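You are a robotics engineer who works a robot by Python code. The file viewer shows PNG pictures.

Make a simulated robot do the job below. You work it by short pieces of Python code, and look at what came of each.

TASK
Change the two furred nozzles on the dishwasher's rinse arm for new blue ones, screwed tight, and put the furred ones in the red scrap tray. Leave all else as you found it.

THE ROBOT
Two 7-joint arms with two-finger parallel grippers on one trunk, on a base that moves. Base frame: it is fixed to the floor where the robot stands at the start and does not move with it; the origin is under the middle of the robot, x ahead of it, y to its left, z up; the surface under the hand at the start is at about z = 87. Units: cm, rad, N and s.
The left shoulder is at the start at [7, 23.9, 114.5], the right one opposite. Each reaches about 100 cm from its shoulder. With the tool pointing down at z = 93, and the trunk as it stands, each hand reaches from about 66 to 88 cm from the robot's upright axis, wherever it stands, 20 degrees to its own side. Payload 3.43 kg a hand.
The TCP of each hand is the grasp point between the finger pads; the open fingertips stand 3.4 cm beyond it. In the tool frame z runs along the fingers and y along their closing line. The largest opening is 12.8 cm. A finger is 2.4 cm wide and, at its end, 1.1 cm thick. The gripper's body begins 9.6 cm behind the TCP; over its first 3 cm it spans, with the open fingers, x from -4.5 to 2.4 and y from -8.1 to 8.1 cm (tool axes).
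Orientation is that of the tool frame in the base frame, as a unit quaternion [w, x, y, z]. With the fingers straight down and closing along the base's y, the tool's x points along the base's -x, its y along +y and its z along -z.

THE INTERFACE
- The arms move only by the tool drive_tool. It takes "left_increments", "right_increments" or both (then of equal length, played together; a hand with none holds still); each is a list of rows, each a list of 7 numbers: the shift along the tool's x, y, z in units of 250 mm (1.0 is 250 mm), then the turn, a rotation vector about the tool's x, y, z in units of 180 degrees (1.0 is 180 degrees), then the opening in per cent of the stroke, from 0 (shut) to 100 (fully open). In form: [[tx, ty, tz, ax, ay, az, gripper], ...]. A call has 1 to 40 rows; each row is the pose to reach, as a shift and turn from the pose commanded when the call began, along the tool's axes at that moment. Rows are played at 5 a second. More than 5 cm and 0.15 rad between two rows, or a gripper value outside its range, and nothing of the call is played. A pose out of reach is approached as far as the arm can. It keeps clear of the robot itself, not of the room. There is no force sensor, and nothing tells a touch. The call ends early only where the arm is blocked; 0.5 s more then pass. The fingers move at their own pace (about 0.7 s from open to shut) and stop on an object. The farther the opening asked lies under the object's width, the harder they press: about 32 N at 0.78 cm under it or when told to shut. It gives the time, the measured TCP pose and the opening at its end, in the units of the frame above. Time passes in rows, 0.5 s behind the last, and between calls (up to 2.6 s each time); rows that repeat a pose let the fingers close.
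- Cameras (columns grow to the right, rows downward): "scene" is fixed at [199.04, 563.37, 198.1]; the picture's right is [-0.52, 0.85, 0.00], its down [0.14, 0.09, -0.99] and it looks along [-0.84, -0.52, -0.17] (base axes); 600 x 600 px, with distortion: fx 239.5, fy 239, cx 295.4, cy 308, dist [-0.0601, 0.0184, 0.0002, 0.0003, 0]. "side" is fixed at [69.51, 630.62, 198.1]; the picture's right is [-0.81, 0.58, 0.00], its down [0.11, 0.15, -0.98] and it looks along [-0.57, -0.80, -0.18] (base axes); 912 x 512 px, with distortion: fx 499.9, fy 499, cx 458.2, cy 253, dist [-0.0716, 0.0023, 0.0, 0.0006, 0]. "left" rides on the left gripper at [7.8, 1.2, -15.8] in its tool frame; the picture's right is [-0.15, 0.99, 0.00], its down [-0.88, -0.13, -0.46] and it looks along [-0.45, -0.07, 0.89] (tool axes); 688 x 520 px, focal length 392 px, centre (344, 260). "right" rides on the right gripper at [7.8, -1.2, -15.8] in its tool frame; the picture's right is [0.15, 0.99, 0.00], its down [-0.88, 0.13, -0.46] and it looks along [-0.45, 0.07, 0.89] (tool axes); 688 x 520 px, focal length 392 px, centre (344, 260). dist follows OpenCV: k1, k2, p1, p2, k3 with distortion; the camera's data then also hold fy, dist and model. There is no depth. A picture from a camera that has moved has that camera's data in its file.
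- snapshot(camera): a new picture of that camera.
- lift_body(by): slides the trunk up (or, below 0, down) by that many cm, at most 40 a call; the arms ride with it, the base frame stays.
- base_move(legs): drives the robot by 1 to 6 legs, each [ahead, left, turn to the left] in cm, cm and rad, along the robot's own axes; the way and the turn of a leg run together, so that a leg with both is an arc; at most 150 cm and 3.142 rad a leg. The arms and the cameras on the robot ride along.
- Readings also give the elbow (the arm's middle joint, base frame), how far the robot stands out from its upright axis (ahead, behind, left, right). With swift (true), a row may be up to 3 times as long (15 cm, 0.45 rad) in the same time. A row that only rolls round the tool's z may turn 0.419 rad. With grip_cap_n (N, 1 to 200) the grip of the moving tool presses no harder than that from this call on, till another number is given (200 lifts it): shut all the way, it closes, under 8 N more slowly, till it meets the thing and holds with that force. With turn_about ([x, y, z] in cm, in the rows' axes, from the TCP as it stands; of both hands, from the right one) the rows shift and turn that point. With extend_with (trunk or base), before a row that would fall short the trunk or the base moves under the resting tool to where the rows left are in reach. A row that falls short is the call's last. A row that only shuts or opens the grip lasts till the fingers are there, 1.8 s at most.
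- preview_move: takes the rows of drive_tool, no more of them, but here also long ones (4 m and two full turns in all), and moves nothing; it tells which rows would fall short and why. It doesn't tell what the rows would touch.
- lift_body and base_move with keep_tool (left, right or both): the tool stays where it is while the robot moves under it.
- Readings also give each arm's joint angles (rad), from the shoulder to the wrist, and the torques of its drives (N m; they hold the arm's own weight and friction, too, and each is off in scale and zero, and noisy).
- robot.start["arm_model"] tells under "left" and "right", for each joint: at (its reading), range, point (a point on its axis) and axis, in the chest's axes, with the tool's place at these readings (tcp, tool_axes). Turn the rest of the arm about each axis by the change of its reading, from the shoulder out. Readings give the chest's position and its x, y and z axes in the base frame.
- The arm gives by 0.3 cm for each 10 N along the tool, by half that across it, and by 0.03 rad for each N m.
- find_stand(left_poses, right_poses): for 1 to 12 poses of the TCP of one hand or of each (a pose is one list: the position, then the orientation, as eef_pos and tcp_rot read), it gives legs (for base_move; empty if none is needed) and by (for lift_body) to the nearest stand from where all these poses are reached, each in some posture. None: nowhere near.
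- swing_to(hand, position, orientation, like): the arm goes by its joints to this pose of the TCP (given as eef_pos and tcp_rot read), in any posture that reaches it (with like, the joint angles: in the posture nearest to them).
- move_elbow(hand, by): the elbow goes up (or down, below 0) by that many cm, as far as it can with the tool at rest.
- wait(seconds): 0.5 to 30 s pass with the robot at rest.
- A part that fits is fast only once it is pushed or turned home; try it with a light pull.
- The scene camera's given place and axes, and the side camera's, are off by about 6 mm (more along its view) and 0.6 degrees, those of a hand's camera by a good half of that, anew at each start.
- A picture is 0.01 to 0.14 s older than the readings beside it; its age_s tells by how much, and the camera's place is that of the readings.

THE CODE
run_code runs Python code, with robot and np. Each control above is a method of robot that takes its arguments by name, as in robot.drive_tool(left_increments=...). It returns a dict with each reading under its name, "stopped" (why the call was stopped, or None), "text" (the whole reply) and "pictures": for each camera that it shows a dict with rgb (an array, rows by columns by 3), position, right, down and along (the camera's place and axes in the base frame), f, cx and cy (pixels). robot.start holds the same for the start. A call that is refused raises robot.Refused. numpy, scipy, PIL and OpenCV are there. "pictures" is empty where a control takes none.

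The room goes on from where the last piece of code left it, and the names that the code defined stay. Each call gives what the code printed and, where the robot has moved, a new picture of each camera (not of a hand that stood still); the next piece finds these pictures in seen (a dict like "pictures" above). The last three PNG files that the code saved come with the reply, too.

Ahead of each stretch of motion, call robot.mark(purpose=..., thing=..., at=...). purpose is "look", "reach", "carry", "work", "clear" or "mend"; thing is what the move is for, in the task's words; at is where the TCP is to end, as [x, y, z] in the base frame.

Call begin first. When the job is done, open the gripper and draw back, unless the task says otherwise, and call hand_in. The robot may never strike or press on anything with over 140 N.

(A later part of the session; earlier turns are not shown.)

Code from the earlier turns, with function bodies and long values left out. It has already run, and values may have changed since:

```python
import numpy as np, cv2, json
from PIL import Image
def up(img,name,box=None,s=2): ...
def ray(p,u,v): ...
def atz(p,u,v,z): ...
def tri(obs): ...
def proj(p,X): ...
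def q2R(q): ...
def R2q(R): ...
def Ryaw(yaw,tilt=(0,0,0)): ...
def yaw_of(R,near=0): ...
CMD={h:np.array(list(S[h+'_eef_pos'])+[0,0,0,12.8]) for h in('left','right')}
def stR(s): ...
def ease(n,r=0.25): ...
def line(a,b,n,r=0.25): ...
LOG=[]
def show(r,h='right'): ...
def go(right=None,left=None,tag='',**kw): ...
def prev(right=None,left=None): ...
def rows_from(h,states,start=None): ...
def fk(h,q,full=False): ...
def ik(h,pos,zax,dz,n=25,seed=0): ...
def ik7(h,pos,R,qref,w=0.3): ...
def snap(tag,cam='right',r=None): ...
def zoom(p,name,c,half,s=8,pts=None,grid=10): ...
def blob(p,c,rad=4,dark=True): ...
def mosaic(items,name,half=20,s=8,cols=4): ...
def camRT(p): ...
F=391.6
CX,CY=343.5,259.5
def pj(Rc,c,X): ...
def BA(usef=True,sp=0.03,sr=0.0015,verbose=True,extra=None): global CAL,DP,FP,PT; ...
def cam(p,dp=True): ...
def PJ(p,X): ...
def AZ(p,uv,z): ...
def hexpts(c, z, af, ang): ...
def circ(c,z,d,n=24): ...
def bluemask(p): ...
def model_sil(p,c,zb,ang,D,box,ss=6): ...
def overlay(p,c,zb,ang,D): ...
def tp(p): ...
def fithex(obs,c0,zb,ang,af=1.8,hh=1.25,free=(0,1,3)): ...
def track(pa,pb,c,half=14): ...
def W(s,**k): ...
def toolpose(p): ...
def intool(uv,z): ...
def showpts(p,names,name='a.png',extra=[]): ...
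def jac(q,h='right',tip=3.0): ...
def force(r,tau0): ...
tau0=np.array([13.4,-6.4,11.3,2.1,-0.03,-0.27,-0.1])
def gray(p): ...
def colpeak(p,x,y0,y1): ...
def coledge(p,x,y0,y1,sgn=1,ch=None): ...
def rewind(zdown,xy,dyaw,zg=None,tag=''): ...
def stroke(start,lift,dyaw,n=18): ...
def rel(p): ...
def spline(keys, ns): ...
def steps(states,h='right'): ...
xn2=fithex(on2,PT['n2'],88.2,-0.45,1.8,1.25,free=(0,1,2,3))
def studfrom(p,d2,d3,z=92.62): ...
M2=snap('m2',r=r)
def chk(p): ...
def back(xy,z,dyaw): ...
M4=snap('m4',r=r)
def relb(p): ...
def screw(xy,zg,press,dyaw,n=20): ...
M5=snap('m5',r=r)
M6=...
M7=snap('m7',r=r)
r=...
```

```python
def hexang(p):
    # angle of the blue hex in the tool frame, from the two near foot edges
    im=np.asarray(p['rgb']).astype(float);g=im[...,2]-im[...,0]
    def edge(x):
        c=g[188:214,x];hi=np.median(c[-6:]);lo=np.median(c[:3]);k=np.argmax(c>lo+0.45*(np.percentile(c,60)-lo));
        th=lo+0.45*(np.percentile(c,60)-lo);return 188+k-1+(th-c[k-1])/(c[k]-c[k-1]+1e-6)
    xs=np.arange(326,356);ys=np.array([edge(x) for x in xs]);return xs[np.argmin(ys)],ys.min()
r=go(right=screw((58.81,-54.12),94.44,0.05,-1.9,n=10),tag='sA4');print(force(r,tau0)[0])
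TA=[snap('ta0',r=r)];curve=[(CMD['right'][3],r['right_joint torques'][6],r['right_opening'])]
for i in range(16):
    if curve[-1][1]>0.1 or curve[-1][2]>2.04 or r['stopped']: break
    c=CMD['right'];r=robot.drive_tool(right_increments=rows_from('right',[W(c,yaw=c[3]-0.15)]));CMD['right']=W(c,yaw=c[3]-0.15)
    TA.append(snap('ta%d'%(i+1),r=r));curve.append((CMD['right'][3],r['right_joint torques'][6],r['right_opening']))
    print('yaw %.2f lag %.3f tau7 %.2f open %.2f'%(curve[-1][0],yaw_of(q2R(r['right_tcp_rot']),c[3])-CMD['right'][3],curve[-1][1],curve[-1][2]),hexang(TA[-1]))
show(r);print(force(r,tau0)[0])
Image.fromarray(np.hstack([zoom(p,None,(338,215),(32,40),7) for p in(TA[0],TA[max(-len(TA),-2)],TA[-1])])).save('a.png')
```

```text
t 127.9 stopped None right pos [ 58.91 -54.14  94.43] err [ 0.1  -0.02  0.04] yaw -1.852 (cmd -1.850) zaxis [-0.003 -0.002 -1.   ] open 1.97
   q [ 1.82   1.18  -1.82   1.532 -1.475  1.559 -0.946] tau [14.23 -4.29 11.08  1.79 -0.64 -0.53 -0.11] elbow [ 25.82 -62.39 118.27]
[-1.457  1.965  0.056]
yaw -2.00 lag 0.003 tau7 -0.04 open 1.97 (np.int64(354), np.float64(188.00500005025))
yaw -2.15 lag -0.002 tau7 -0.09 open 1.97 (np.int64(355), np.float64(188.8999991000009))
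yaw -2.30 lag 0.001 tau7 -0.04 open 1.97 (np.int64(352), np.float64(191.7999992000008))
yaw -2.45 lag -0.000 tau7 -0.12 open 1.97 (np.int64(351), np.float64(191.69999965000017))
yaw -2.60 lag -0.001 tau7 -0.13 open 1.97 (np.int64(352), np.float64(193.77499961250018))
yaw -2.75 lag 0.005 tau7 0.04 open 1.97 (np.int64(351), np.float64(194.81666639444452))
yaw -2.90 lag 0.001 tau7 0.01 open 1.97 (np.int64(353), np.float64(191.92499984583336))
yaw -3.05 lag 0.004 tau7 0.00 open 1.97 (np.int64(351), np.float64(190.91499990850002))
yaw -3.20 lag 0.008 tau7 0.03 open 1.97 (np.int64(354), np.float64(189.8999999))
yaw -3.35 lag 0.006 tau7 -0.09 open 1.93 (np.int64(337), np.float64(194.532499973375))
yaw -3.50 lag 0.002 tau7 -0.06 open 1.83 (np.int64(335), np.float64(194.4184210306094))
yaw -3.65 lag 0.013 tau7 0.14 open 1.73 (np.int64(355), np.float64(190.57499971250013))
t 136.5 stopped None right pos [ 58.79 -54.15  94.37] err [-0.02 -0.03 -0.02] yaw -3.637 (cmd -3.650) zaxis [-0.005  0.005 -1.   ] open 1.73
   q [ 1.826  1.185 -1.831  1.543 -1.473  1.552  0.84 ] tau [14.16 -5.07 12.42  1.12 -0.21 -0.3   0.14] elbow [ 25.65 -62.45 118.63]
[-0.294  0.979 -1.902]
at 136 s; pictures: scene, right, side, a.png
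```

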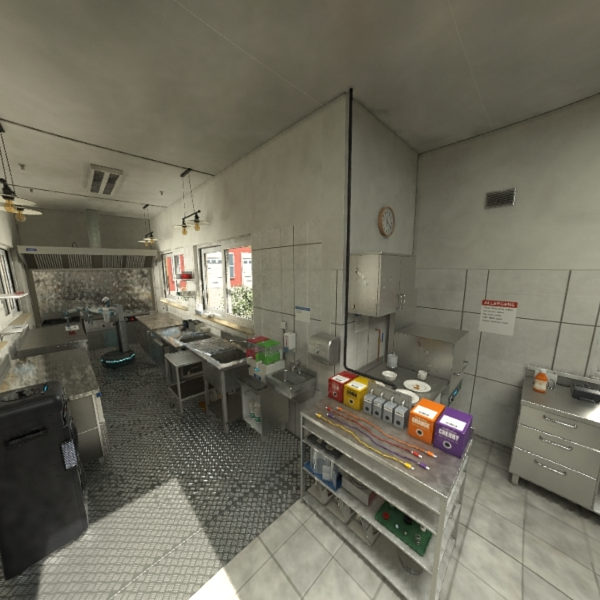

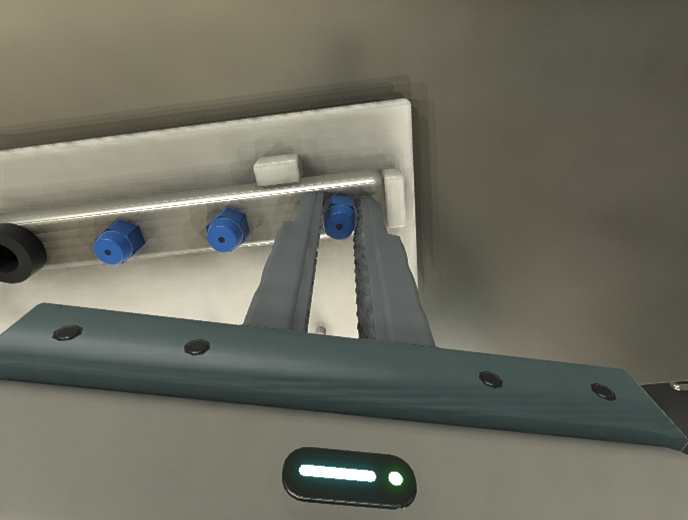

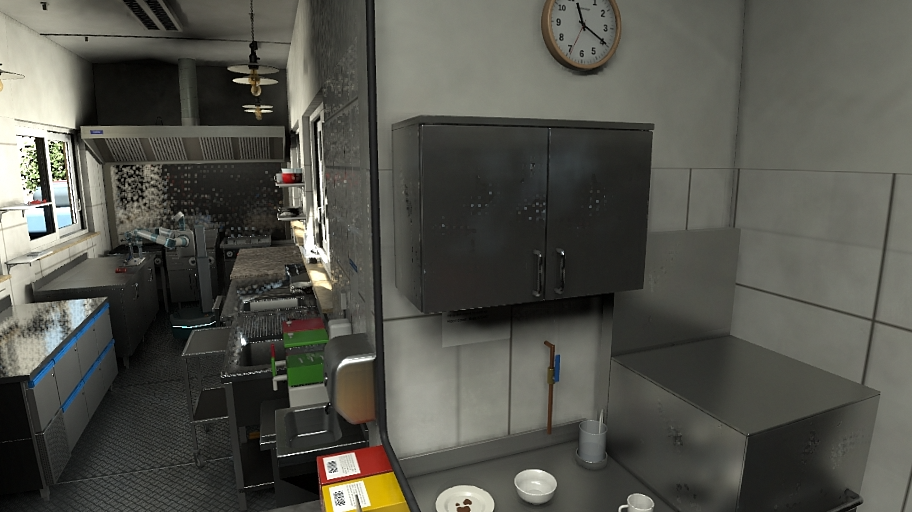

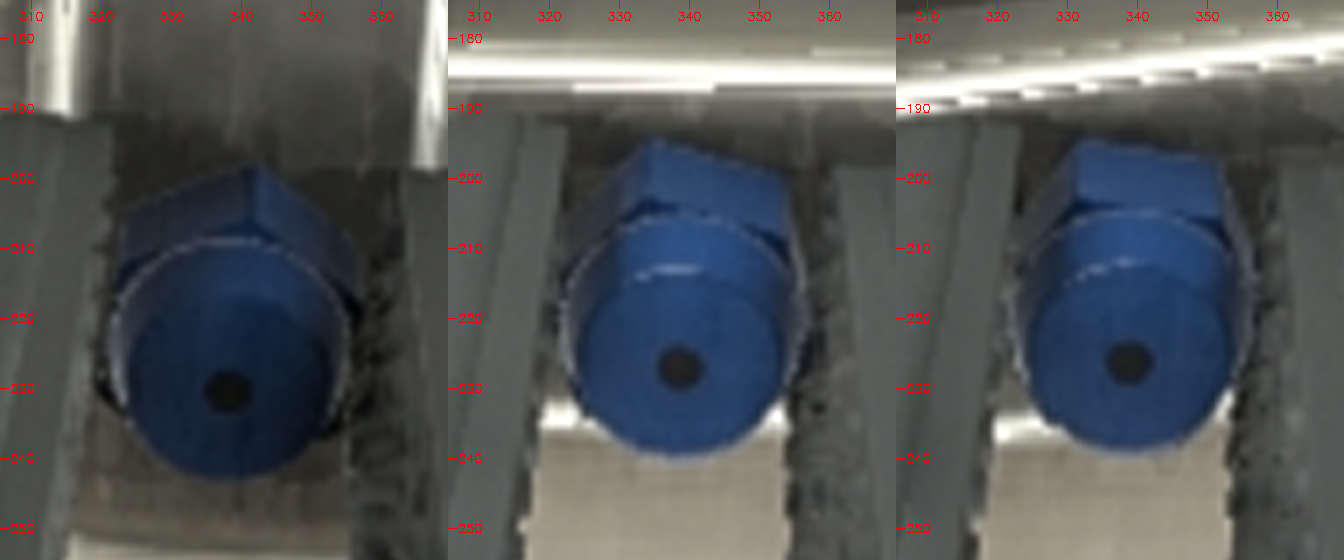

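```python
Image.fromarray(np.vstack([np.hstack([zoom(p,None,(338,213),(22,28),7,grid=10) for p in TA[5:9]]),np.hstack([zoom(p,None,(338,213),(22,28),7) for p in TA[9:13]])])).save('a.png')
def hexfit_blue(p,zf=3.85,ang0=0.0,rows=(188,216)):
    # fit x,y,angle of the hex foot outline (tool frame) to the blue silhouette's near side
    im=np.asarray(p['rgb']).astype(float);g=(im[...,2]-im[...,0])/(im[...,2]+im[...,0]+10)
    g=np.clip((g-0.0)/0.28,0,1)
    x0,y0,w,h=324,rows[0],32,rows[1]-rows[0];tgt=g[y0:y0+h,x0:x0+w];ss=8
    def mod(x):
        a=x[2]+np.arange(6)*np.pi/3;r=1.8/np.sqrt(3)
        P=np.vstack([np.c_[x[0]+r*np.cos(a),x[1]+r*np.sin(a),np.full(6,z)] for z in(zf,zf-1.25)])
        uv=(pj(CAL[0],CAL[1],P)-[x0,y0]+0.5)*ss-0.5;m=np.zeros((h*ss,w*ss),np.uint8)
        cv2.fillConvexPoly(m,cv2.convexHull(np.round(uv*16).astype(np.int32)),255,cv2.LINE_AA,4)
        return cv2.GaussianBlur(cv2.resize(m.astype(np.float32)/255,(w,h),interpolation=cv2.INTER_AREA),(0,0),0.9,borderType=cv2.BORDER_REPLICATE)
    c=intool(blob(p,(338,228),6),zf-1.95);best=None
    for a in np.arange(-0.52,0.53,0.01)+ang0:
        for dx in(-0.04,-0.02,0,0.02,0.04):
            e=((mod([c[0]+dx,c[1],a])-tgt)**2).sum()
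            if best is None or e<best[0]: best=(e,a,dx)
    return best[1]
for p,cv_ in zip(TA,curve):
    a=hexfit_blue(p,ang0=-0.25);print('hand yaw %.2f tau %.2f open %.2f'%cv_,'hex in tool %.2f'%a,'world %.2f'%(yaw_of(p['R'],cv_[0])-a))
```

```text
hand yaw -1.85 tau -0.11 open 1.97 hex in tool 0.15 world -2.00
hand yaw -2.00 tau -0.04 open 1.97 hex in tool 0.13 world -2.13
hand yaw -2.15 tau -0.09 open 1.97 hex in tool 0.08 world -2.23
hand yaw -2.30 tau -0.04 open 1.97 hex in tool 0.06 world -2.36
hand yaw -2.45 tau -0.12 open 1.97 hex in tool 0.07 world -2.52
hand yaw -2.60 tau -0.13 open 1.97 hex in tool 0.06 world -2.66
hand yaw -2.75 tau 0.04 open 1.97 hex in tool 0.06 world -2.80
hand yaw -2.90 tau 0.01 open 1.97 hex in tool 0.05 world -2.95
hand yaw -3.05 tau 0.00 open 1.97 hex in tool 0.04 world -3.09
hand yaw -3.20 tau 0.03 open 1.97 hex in tool -0.13 world -3.06
hand yaw -3.35 tau -0.09 open 1.93 hex in tool -0.26 world -3.08
hand yaw -3.50 tau -0.06 open 1.83 hex in tool -0.41 world -3.09
hand yaw -3.65 tau 0.14 open 1.73 hex in tool -0.54 world -3.10
at 136 s; pictures: a.png
```

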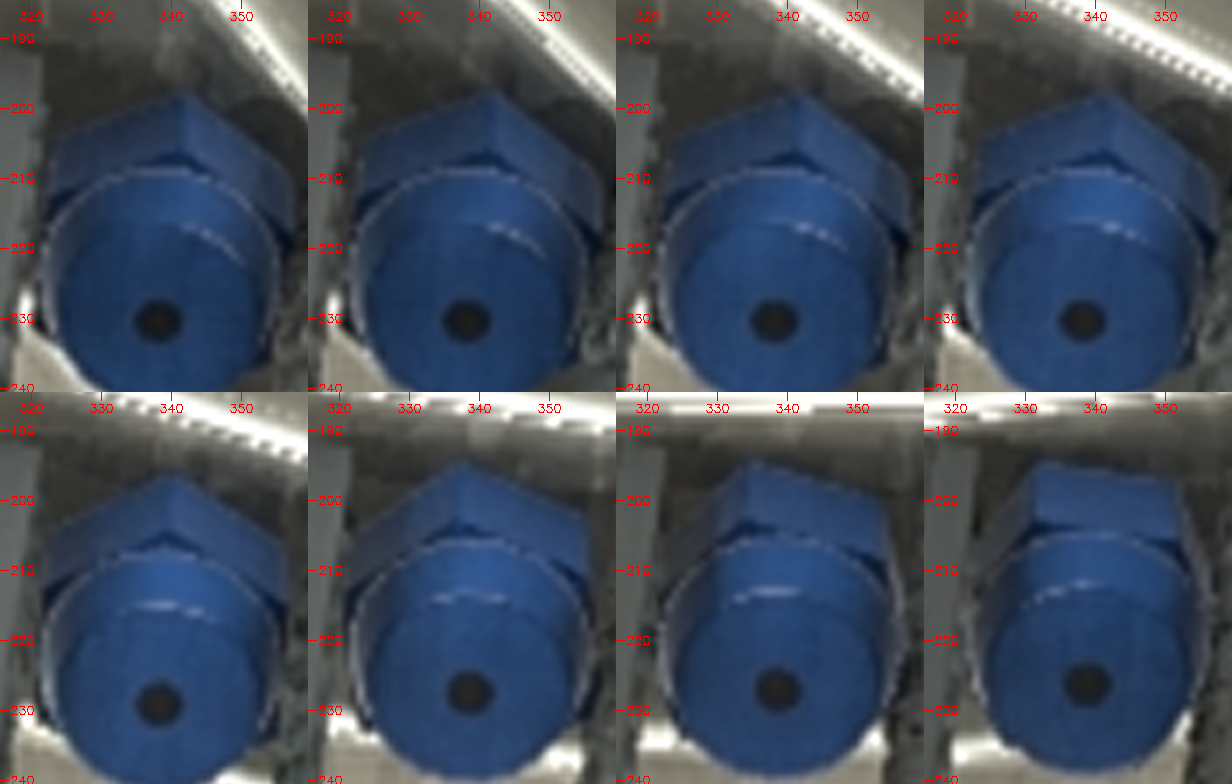

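```python
c=CMD['right'];r=go(right=[W(c,yaw=c[3]-0.05),W(c,yaw=c[3]-0.10)],tag='nipA');print(force(r,tau0)[0])
p=snap('ta13',r=r);TA.append(p)
a=hexfit_blue(p,ang0=-0.5);print('hex in tool %.2f'%a,'world %.2f'%(yaw_of(p['R'],CMD['right'][3])-a))
Image.fromarray(np.hstack([zoom(p,None,(338,215),(32,40),7) for p in(TA[-2],TA[-1])])).save('a.png')
for n in('e_fo','e_no','s1','p1'): print(n,PJ(p,PT[n]))
zoom(p,'b.png',(330,200),(110,80),5,pts=[PJ(p,PT[n]) for n in('e_fo','e_no','e_fi','s1','b2')])
```

```text
t 137.3 stopped None right pos [ 58.8  -54.06  94.39] err [-0.01  0.06  0.  ] yaw -3.734 (cmd -3.750) zaxis [-0.006  0.002 -1.   ] open 1.79
   q [ 1.824  1.185 -1.829  1.543 -1.477  1.552  0.939] tau [14.29 -4.35 12.87  1.82 -0.3  -0.47  0.25] elbow [ 25.65 -62.45 118.63]
[-0.846  0.936 -1.837]
hex in tool -0.60 world -3.13
e_fo [[399.461 168.427]]
e_no [[408.338 219.18 ]]
s1 [[292.197 163.89 ]]
p1 [[335.654 337.872]]
at 137 s; pictures: scene, right, side, a.png, b.png
```

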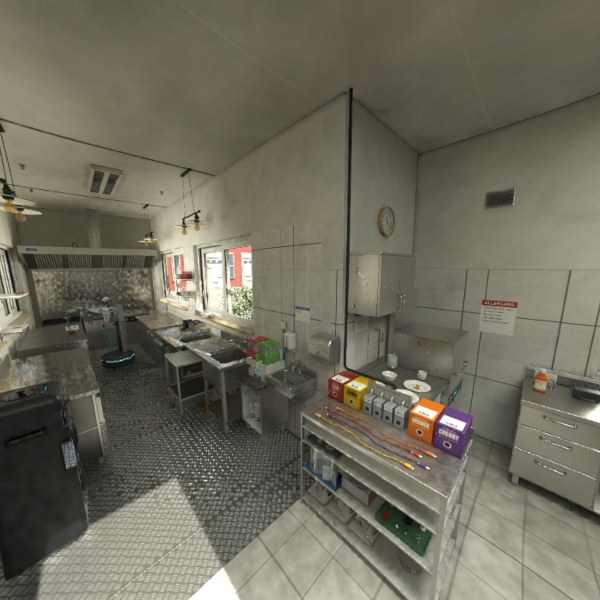

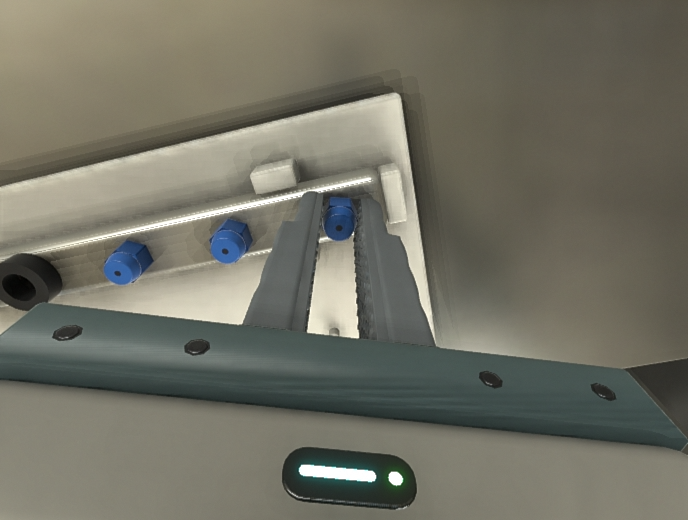

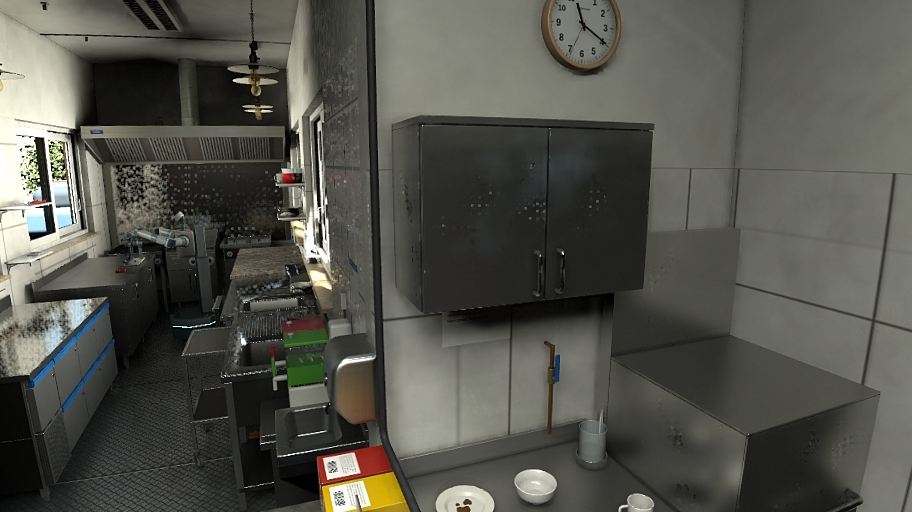

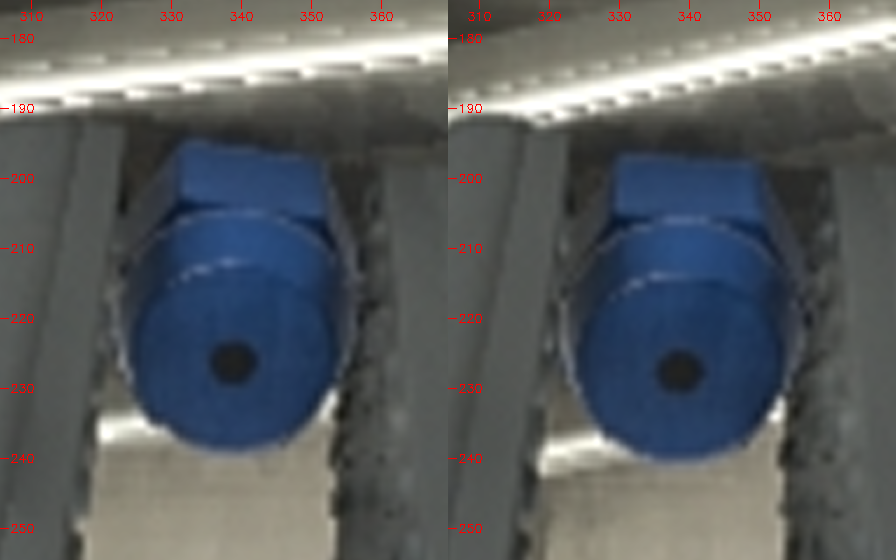

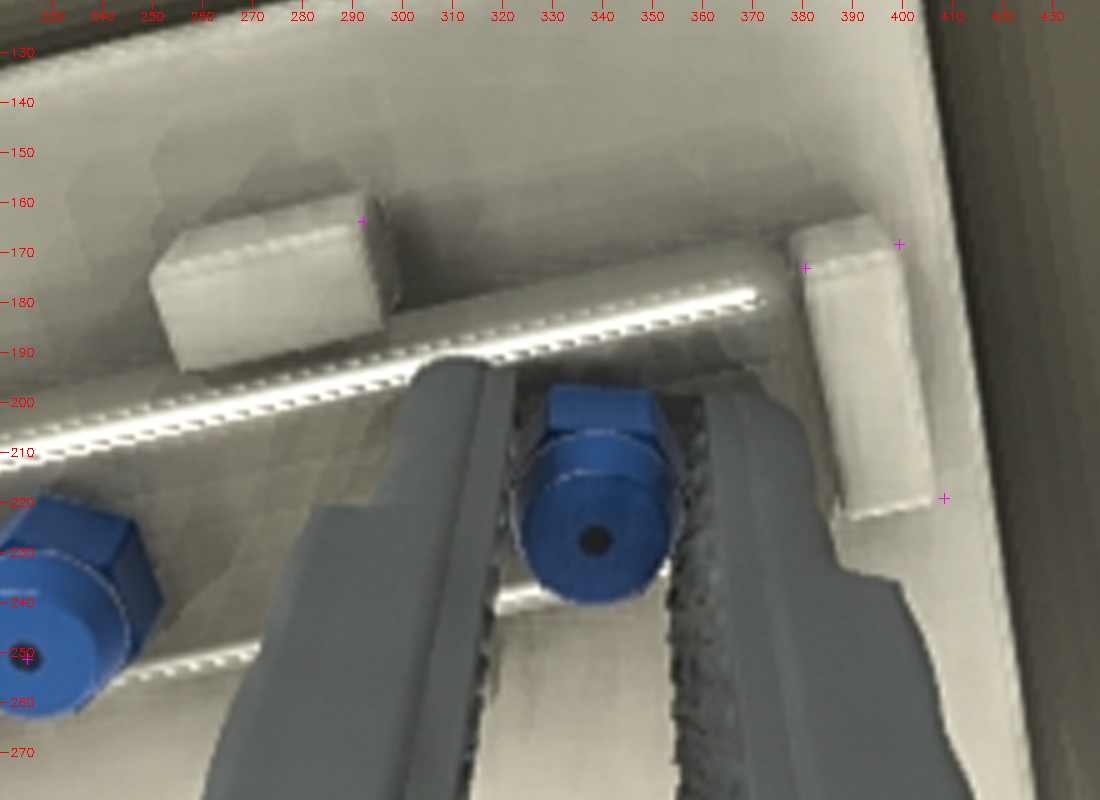

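```python
def height(p,d,d2,d3,k=(2,-1),sp=6):
    Rc,c=cam(p);ray_=lambda uv:Rc@np.array([(uv[0]-CX)/F,(uv[1]-CY)/F,1]);nz=lambda uv:ray_(uv)/-ray_(uv)[2]
    a=nz(d2);b=nz(d3);h=sp/np.linalg.norm(a-b);S_=h*(k[0]*a+k[1]*b);n=nz(d);hn=S_[:2]@n[:2]/(n[:2]@n[:2])
    return h-hn,S_[:2]-hn*n[:2],c+S_
for p in TA[-4:]:
    print(height(p,blob(p,(338,228),6),blob(p,PJ(p,PT['b2'])[0],5),blob(p,PJ(p,PT['b3'])[0],5)))
u=(PT['b3']-PT['b2'])[:2];u/=np.linalg.norm(u);B0=PT['b3'][:2]+18*u;print('B guess',B0,u)
c=CMD['right']
robot.mark(purpose='clear',thing='new blue nozzle on the outer stud',at=[58.8,-54.1,98])
o=W(c,op=3.3)
robot.mark(purpose='reach',thing='second furred nozzle on the rinse arm',at=[float(B0[0]),float(B0[1]),94.45])
path=[o,o]+spline([o,W(o,z=97.6,yaw=-3.8),W(o,x=60.3,y=-47.5,z=100,yaw=-4.1),W(o,x=B0[0]-0.5,y=B0[1]-2.2,z=99.3,yaw=-4.85),W(o,x=B0[0],y=B0[1],z=97.2,yaw=-4.94)],[4,4,7,4])
steps(path);pr=prev(right=path)
if 'every row' in pr['text']:
    r=go(right=path,tag='hoverB')
    HB=snap('hb',r=r);tp(HB)
    zoom(HB,'a.png',(340,205),(45,45),11,pts=overlay(HB,B0,90.68,-0.23,[1.8,1.25,1.45,1.9]))
    zoom(HB,'b.png',(340,205),(30,30),16)
```

```text
(np.float64(-0.015039423949954056), array([-0.   , -0.004]), array([ 58.86 , -54.259,  92.569]))
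(np.float64(0.02609565284834403), array([0.   , 0.001]), array([ 58.917, -54.243,  92.551]))
(np.float64(0.010548558237420735), array([0.001, 0.002]), array([ 58.82 , -54.254,  92.588]))
(np.float64(-0.007746911317322969), array([0.002, 0.005]), array([ 58.789, -54.121,  92.596]))
B guess [ 65.567 -24.957] [0.225 0.974]
rows 21 max step 3.71 cm 0.131 rad
every row is in reach
t 142.9 stopped None right pos [ 65.41 -24.81  97.14] err [-0.157  0.147 -0.06 ] yaw -4.935 (cmd -4.940) zaxis [-0.005 -0.004 -1.   ] open 3.26
   q [ 1.85   0.684 -1.843  1.597 -1.358  1.475  2.667] tau [18.94 -2.55 10.95  1.63 -0.16 -0.32 -0.14] elbow [ 41.18 -48.71 123.42]
hb tool from cam [ 65.374 -24.877  97.09 ] cmd [ 65.567 -24.957  97.2    -4.94 ] yaw -4.9364 [-0.005 -0.004 -1.   ]
at 143 s; pictures: scene, right, side, a.png, b.png
```

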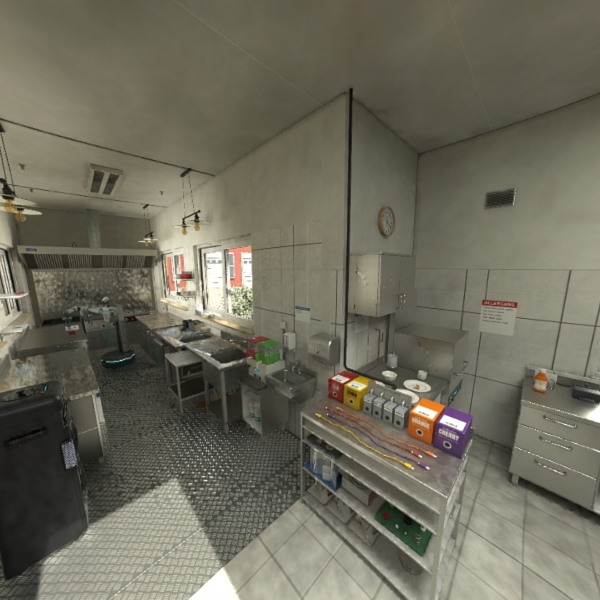

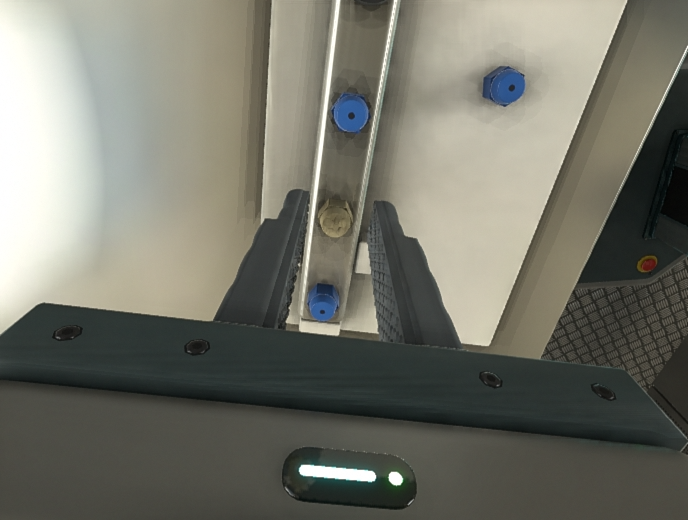

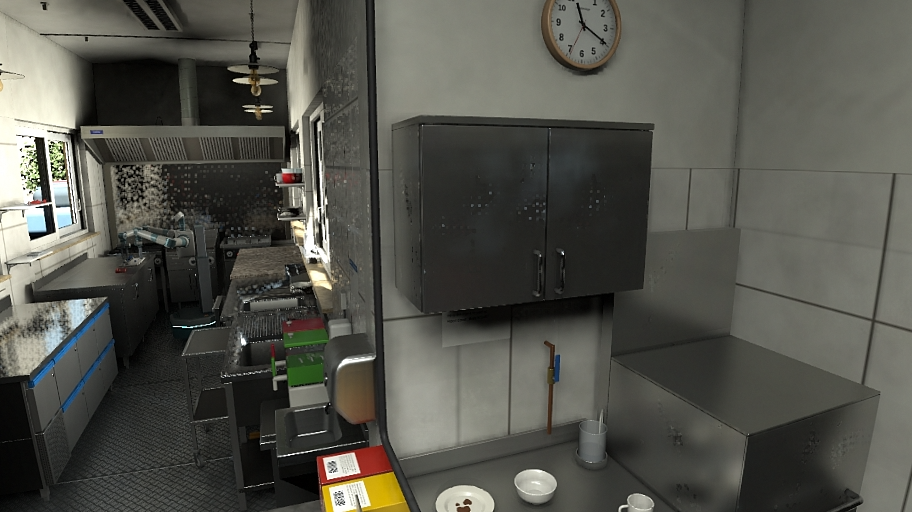

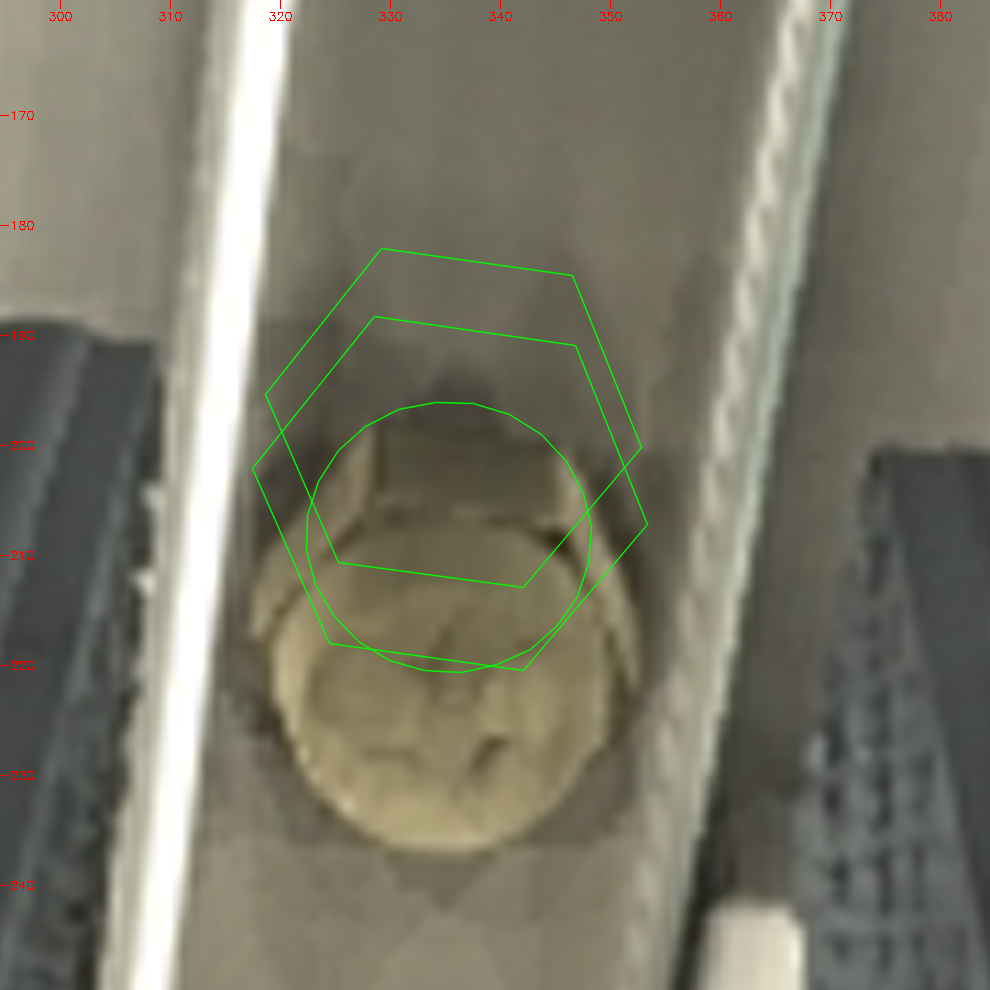

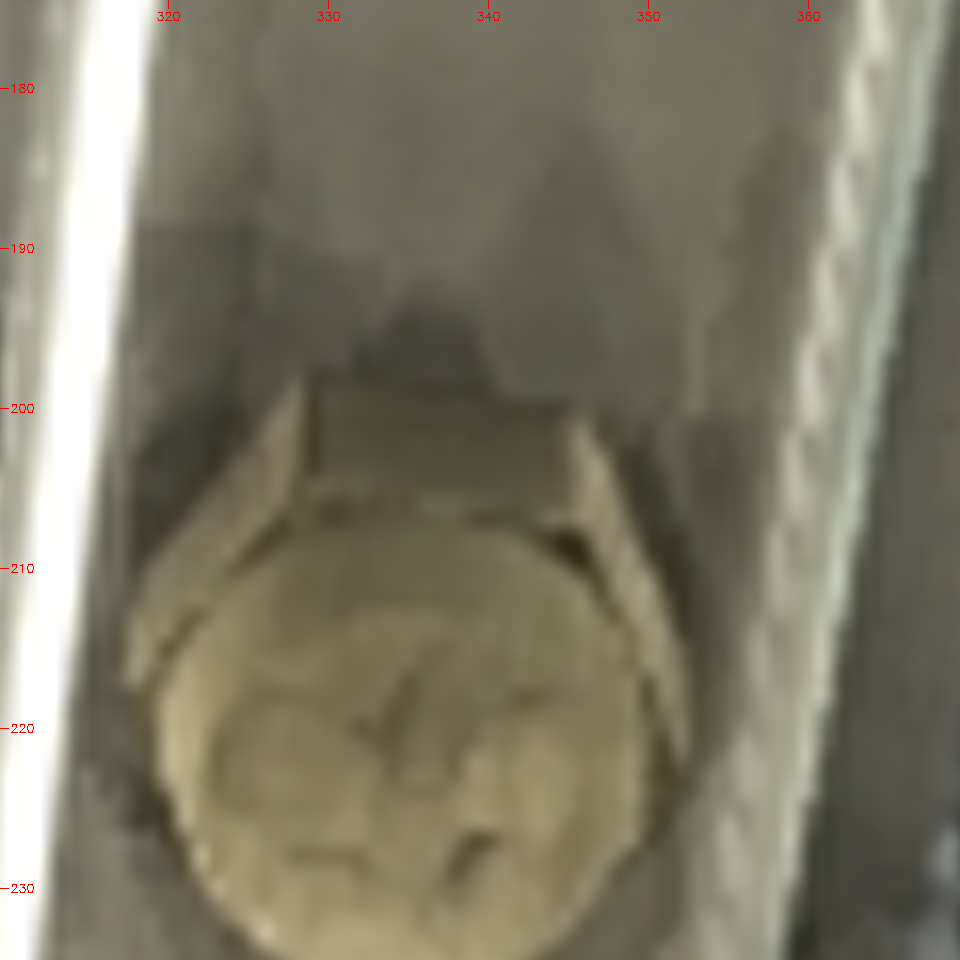

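```python
d4=blob(HB,(351,116),5);d6=blob(HB,(322,312),4);dn=blob(HB,(511.5,87.5),5)
for z in(92.5,92.6,92.7):
    a=AZ(HB,d4,z);b=AZ(HB,d6,z);print(z,a,b,np.linalg.norm(a-b),(a+b)/2)
print('n2',AZ(HB,dn,90.33),xn2)
oB=[(HB,0,(328.3,197.6)),(HB,0,(345.6,199.6)),(HB,1,(317,217.5)),(HB,1,(352.9,222.5)),(HB,0,(318,210.6))]
xB=fithex(oB,(a+b)/2,90.66,-0.23,1.8,1.25)
R,T=toolpose(HB);print('tool axis at nozzle',T+R[:,2]*6,'cmd',CMD['right'])
PT['b4']=AZ(HB,d4,92.6);PT['b6']=AZ(HB,d6,92.6)
mosaic([(HB,d4,[d4]),(HB,d6,[d6]),(HB,(505,87),overlay(HB,xn2,xn2[2],xn2[3],[1.8,1.25,1.45,1.9])),(HB,(336,217),overlay(HB,xB,xB[2],xB[3],[1.8,1.25,1.45,1.9]))],'a.png',half=26,s=7)
```

```text
92.5 [ 64.333 -29.785  92.5  ] [ 67.059 -18.063  92.5  ] 12.035133432587056 [ 65.696 -23.924  92.5  ]
92.6 [ 64.334 -29.797  92.6  ] [ 67.047 -18.131  92.6  ] 11.977451216924056 [ 65.691 -23.964  92.6  ]
92.7 [ 64.335 -29.809  92.7  ] [ 67.035 -18.199  92.7  ] 11.919769001261049 [ 65.685 -24.004  92.7  ]
n2 [ 55.564 -30.229  90.33 ] [ 55.698 -30.263  88.368  -0.516   1.8     1.25 ]
hex [ 65.691 -24.013  90.66   -0.218   1.8     1.25 ] res [ 0.2 -0.1 -0.1  0.1  0.1  0.3 -0.5 -0.2  0.3 -0.2]
tool axis at nozzle [ 65.343 -24.898  91.09 ] cmd [ 65.567 -24.957  97.2    -4.94    0.      0.      3.3  ]
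at 143 s; pictures: a.png
```

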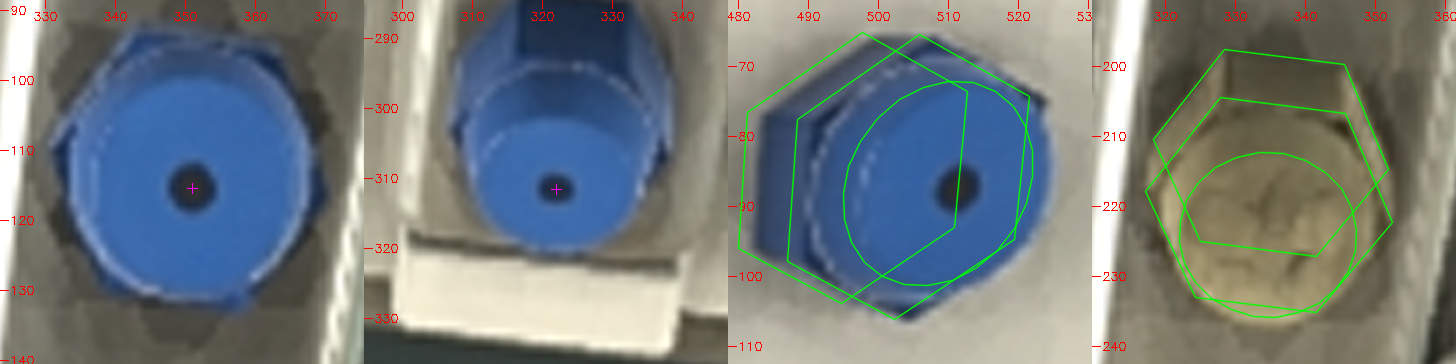

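```python
c=CMD['right'];t=W(c,x=65.87,y=-24.03,z=94.5,yaw=-4.935,op=3.0)
path=spline([c,W(t,z=96.2,x=65.84,y=-24.15),t],[3,4])
r=go(right=path,tag='gB');tauB=np.array(LOG[-2][1]['right_joint torques']);print(force(r,tauB)[0])
GB=snap('gb',r=r);tp(GB)
def axisB(p,g4=None,g6=None):
    d4=blob(p,PJ(p,PT['b4'])[0] if g4 is None else g4,5);d6=blob(p,PJ(p,PT['b6'])[0] if g6 is None else g6,4)
    m=CAL[0];ry=lambda uv:m@np.array([(uv[0]-CX)/F,(uv[1]-CY)/F,1])
    Rc,c=cam(p);R,T=toolpose(p);nz=lambda uv:(lambda v:v/-v[2])(R@ry(uv))
    a=nz(d4);b=nz(d6);h=12/np.linalg.norm(a-b);S_=c+h*(a+b)/2
    print(p['tag'],'d4',d4,'d6',d6,'B top',S_,'in tool',R.T@(S_-T),'hand should move',(S_-(T+R[:,2]*(T[2]-S_[2])))[:2]);return d4,d6
d4,d6=axisB(GB)
mosaic([(GB,d4,[d4]),(GB,d6,[d6]),(GB,(340,217),[])],'a.png',half=30,s=7,cols=3)
```

```text
t 144.6 stopped None right pos [ 65.88 -24.09  94.55] err [ 0.01 -0.06  0.05] yaw -4.936 (cmd -4.935) zaxis [-0.005 -0.004 -1.   ] open 3.02
   q [ 1.812  0.667 -1.852  1.59  -1.384  1.442  2.679] tau [19.42 -2.76 10.93  0.56 -0.14 -0.3  -0.14] elbow [ 41.99 -47.92 122.11]
[-0.181  0.204 -0.931]
gb tool from cam [ 65.817 -24.104  94.544] cmd [ 65.87  -24.03   94.5    -4.935] yaw -4.9371 [-0.006 -0.004 -1.   ]
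gb d4 [358.323 104.603] d6 [324.213 325.703] B top [ 65.814 -23.9    92.515] in tool [-0.208  0.039  2.028] hand should move [0.008 0.212]
at 145 s; pictures: scene, right, side, a.png
```

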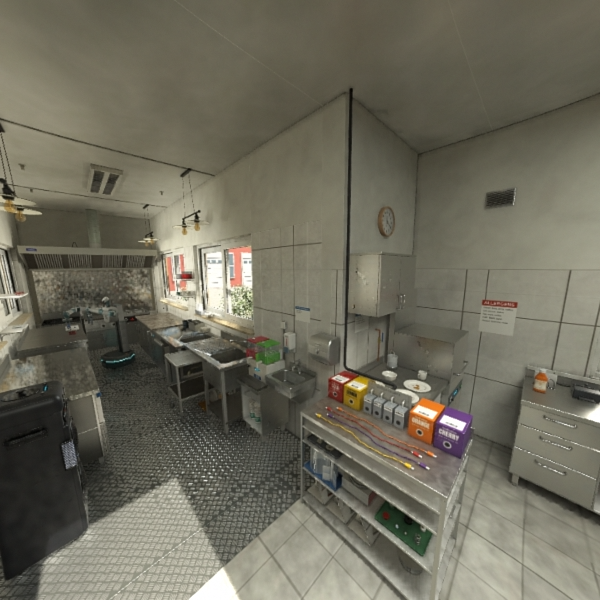

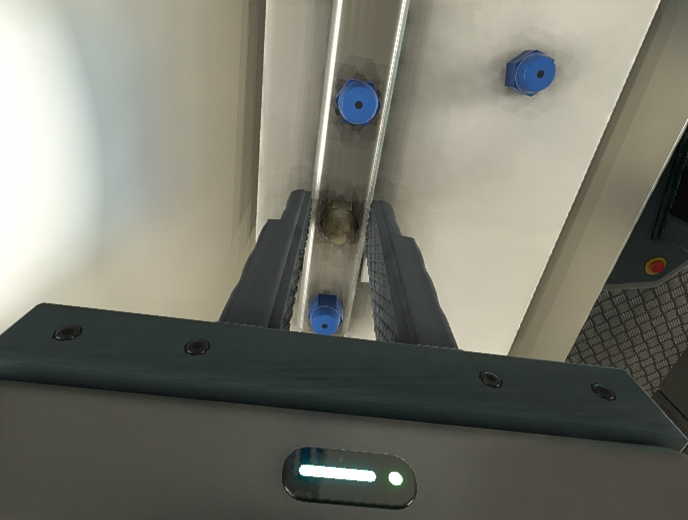

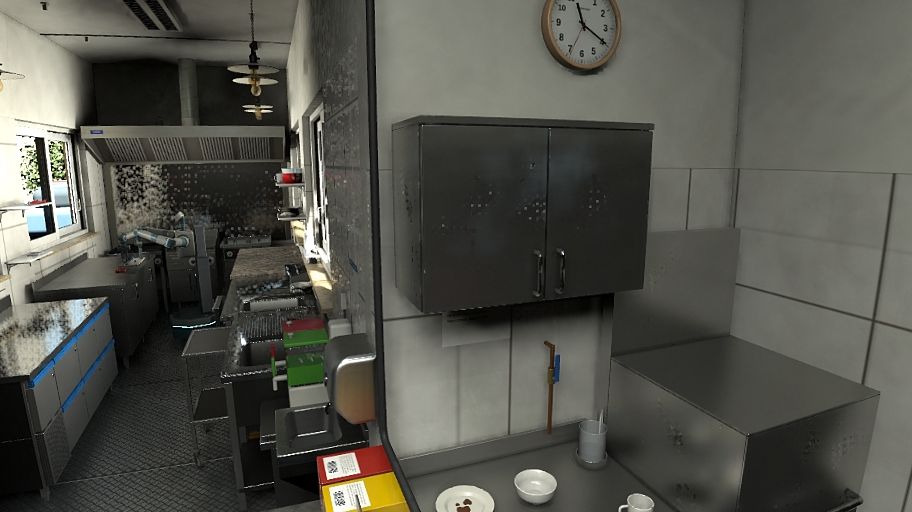

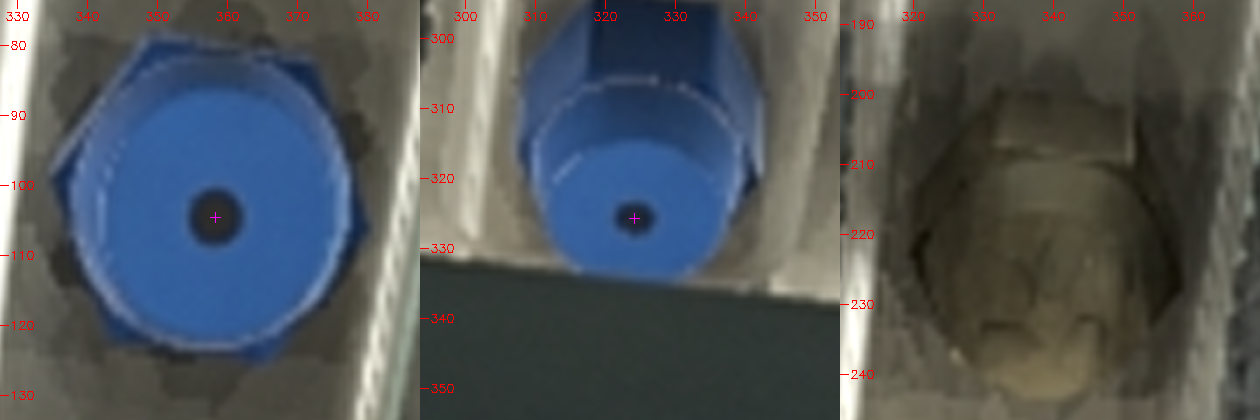

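```python
c=CMD['right'];s0=W(c,x=65.87,y=-23.87,z=94.36,op=2.6);s1=W(s0,op=0)
r=go(right=[s0,W(s0,op=2.3),s1,s1],tag='closeB');print(force(r,tauB)[0])
CB=snap('cb',r=r);axisB(CB)
if 1.6<r['right_opening']<1.85:
    robot.mark(purpose='work',thing='second furred nozzle: unscrew',at=[65.87,-23.87,95.2])
    s2=W(s1,z=94.44);s3=W(s2,yaw=s2[3]+5.236)
    r=go(right=[s2]+line(s2,s3,23,0.27),tag='uB1');print(force(r,tauB)[0])
    V1=snap('v1',r=r)
    Image.fromarray(np.hstack([zoom(p,None,(338,215),(32,40),9) for p in(CB,V1)])).save('a.png')
```

```text
t 145.8 stopped None right pos [ 65.76 -23.92  94.44] err [-0.11 -0.05  0.08] yaw -4.936 (cmd -4.935) zaxis [ 0.  0. -1.] open 1.75
   q [ 1.81   0.668 -1.85   1.599 -1.388  1.436  2.686] tau [19.6  -3.   11.3   1.38  0.03 -0.25 -0.05] elbow [ 41.99 -47.92 122.11]
[ 0.614 -0.209 -1.433]
cb d4 [358.012 100.227] d6 [323.812 324.19 ] B top [ 65.64  -23.974  92.578] in tool [-0.02  -0.006  1.883] hand should move [0.01  0.018]
t 151.0 stopped None right pos [ 65.82 -23.87  94.58] err [-0.05  0.    0.14] yaw 0.305 (cmd 0.301) zaxis [ 0.    -0.002 -1.   ] open 1.75
   q [ 1.686  0.681 -1.648  1.592 -1.484  1.564 -2.541] tau [18.66 -2.69 10.45  2.01 -0.13 -0.8  -0.14] elbow [ 41.92 -48.27 118.16]
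[-0.949 -1.382  1.39 ]
at 151 s; pictures: scene, right, side, a.png
```

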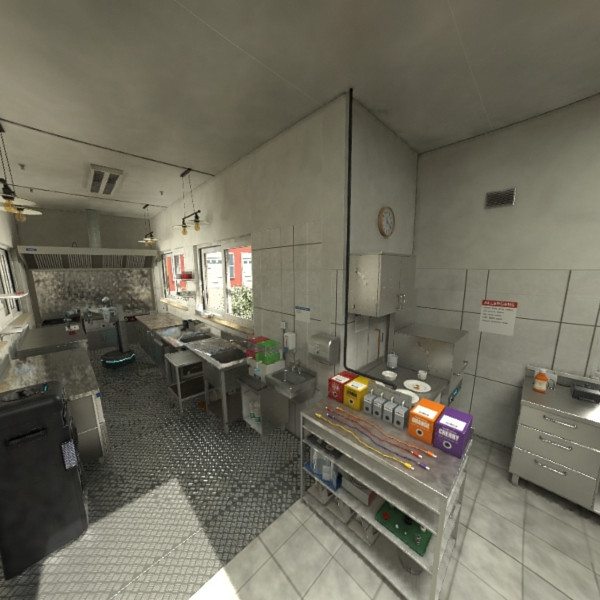

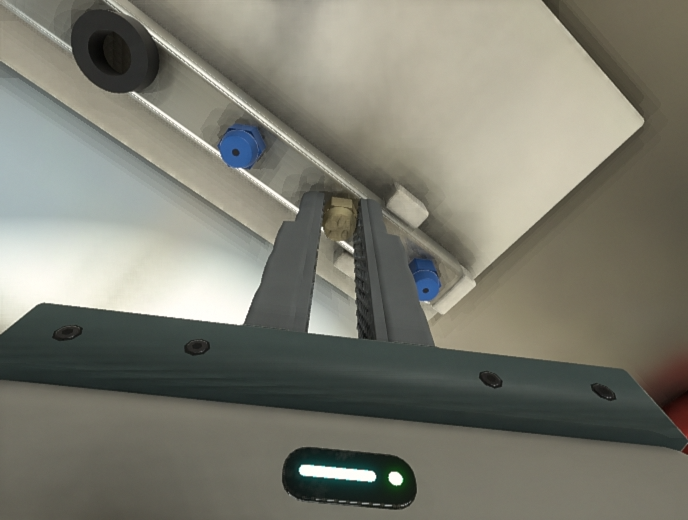

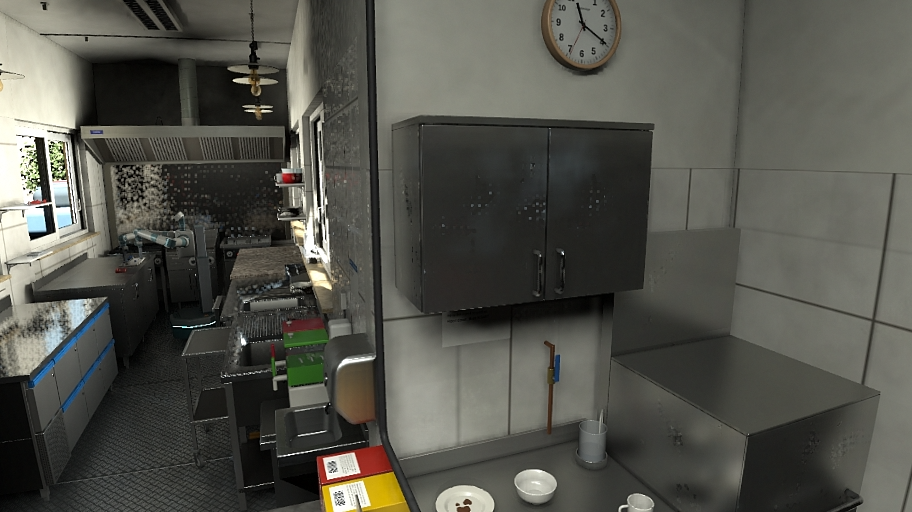

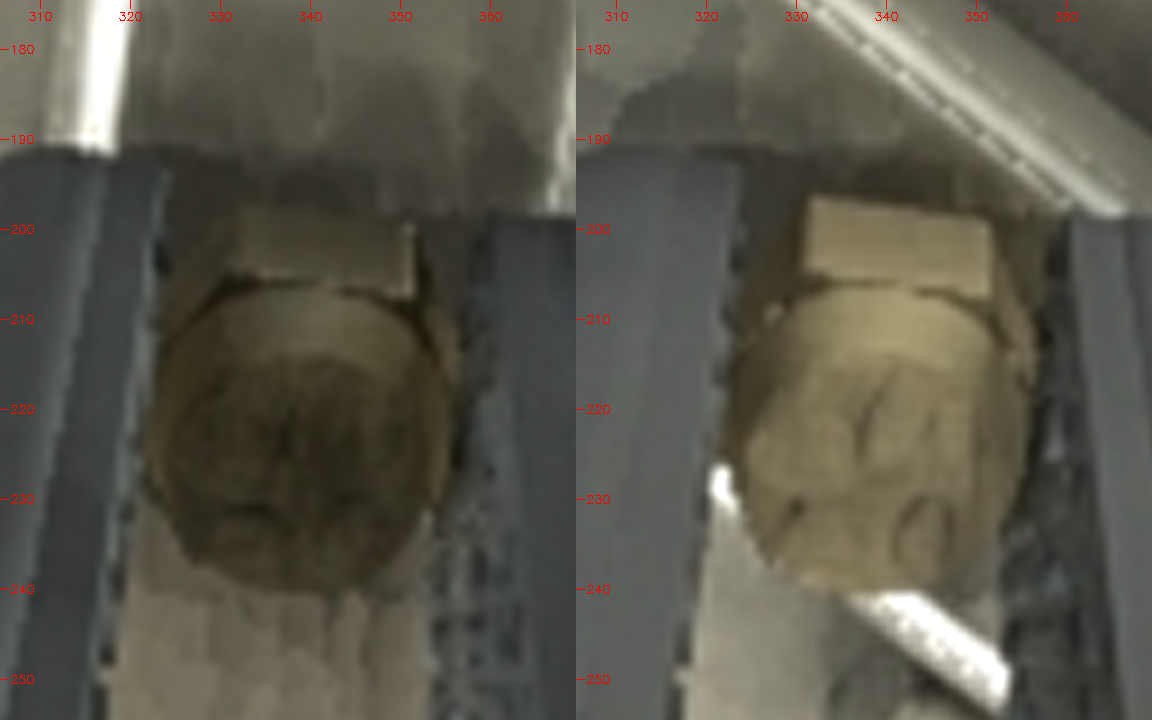

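```python
xyB=(65.85,-23.88)
def unscrew(xy,zg,lift,dyaw,n=18):
    c=CMD['right'];s0=W(c,x=xy[0],y=xy[1],z=zg,op=0);s1=W(s0,z=zg+lift);s2=W(s1,yaw=s1[3]+dyaw)
    return [s0,s0,s1]+line(s1,s2,n,0.2)
VV=[]
for k,zg in enumerate((94.46,94.56)):
    r=go(right=back(xyB,zg,-5.236),tag='bB');p=snap('vb%d'%k,r=r);axisB(p);VV.append(p)
    r=go(right=unscrew(xyB,zg,0.1,5.236),tag='uB');print(force(r,tauB)[0]);p=snap('vu%d'%k,r=r);VV.append(p)
    if r['stopped'] or not 1.6<r['right_opening']<1.85: break
Image.fromarray(np.hstack([zoom(p,None,(338,215),(28,36),6) for p in VV])).save('a.png')
```

```text
t 155.5 stopped None right pos [ 65.81 -23.8   94.49] err [-0.04  0.08  0.03] yaw -4.932 (cmd -4.935) zaxis [ 0.003 -0.    -1.   ] open 3.34
   q [ 1.819  0.665 -1.854  1.597 -1.382  1.438  2.683] tau [19.62 -2.26 10.58  1.4  -0.15 -0.23 -0.03] elbow [ 41.75 -48.04 122.11]
vb0 d4 [358.766  99.802] d6 [324.27  323.524] B top [ 65.749 -23.846  92.496] in tool [-0.003  0.021  1.93 ] hand should move [-0.02   0.007]
t 160.4 stopped None right pos [ 65.89 -23.86  94.61] err [0.04 0.02 0.05] yaw 0.305 (cmd 0.301) zaxis [-0.002 -0.    -1.   ] open 1.73
   q [ 1.679  0.681 -1.637  1.593 -1.491  1.569 -2.536] tau [19.49 -2.02 12.49  3.73  0.65 -0.8  -0.16] elbow [ 41.94 -48.36 118.21]
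[ 1.612 -3.107 -1.755]
t 164.7 stopped None right pos [ 65.69 -23.89  94.56] err [-0.16 -0.01  0.  ] yaw -4.938 (cmd -4.935) zaxis [ 0.     0.003 -1.   ] open 3.35
   q [ 1.812  0.667 -1.852  1.595 -1.382  1.435  2.684] tau [19.87 -1.93 10.58  1.82  0.04 -0.11 -0.1 ] elbow [ 41.83 -48.13 122.58]
vb1 d4 [357.899 101.588] d6 [323.703 323.774] B top [ 65.731 -23.86   92.592] in tool [-0.082 -0.004  1.985] hand should move [0.022 0.079]
t 169.6 stopped None right pos [ 65.76 -23.97  94.72] err [-0.09 -0.09  0.06] yaw 0.301 (cmd 0.301) zaxis [-0.004  0.001 -1.   ] open 1.72
   q [ 1.681  0.684 -1.637  1.59  -1.484  1.571 -2.541] tau [19.09 -2.29 11.88  2.48 -0.67 -1.46 -0.1 ] elbow [ 42.26 -48.53 118.42]
[-3.789 -2.209  1.168]
at 170 s; pictures: scene, side, a.png
```

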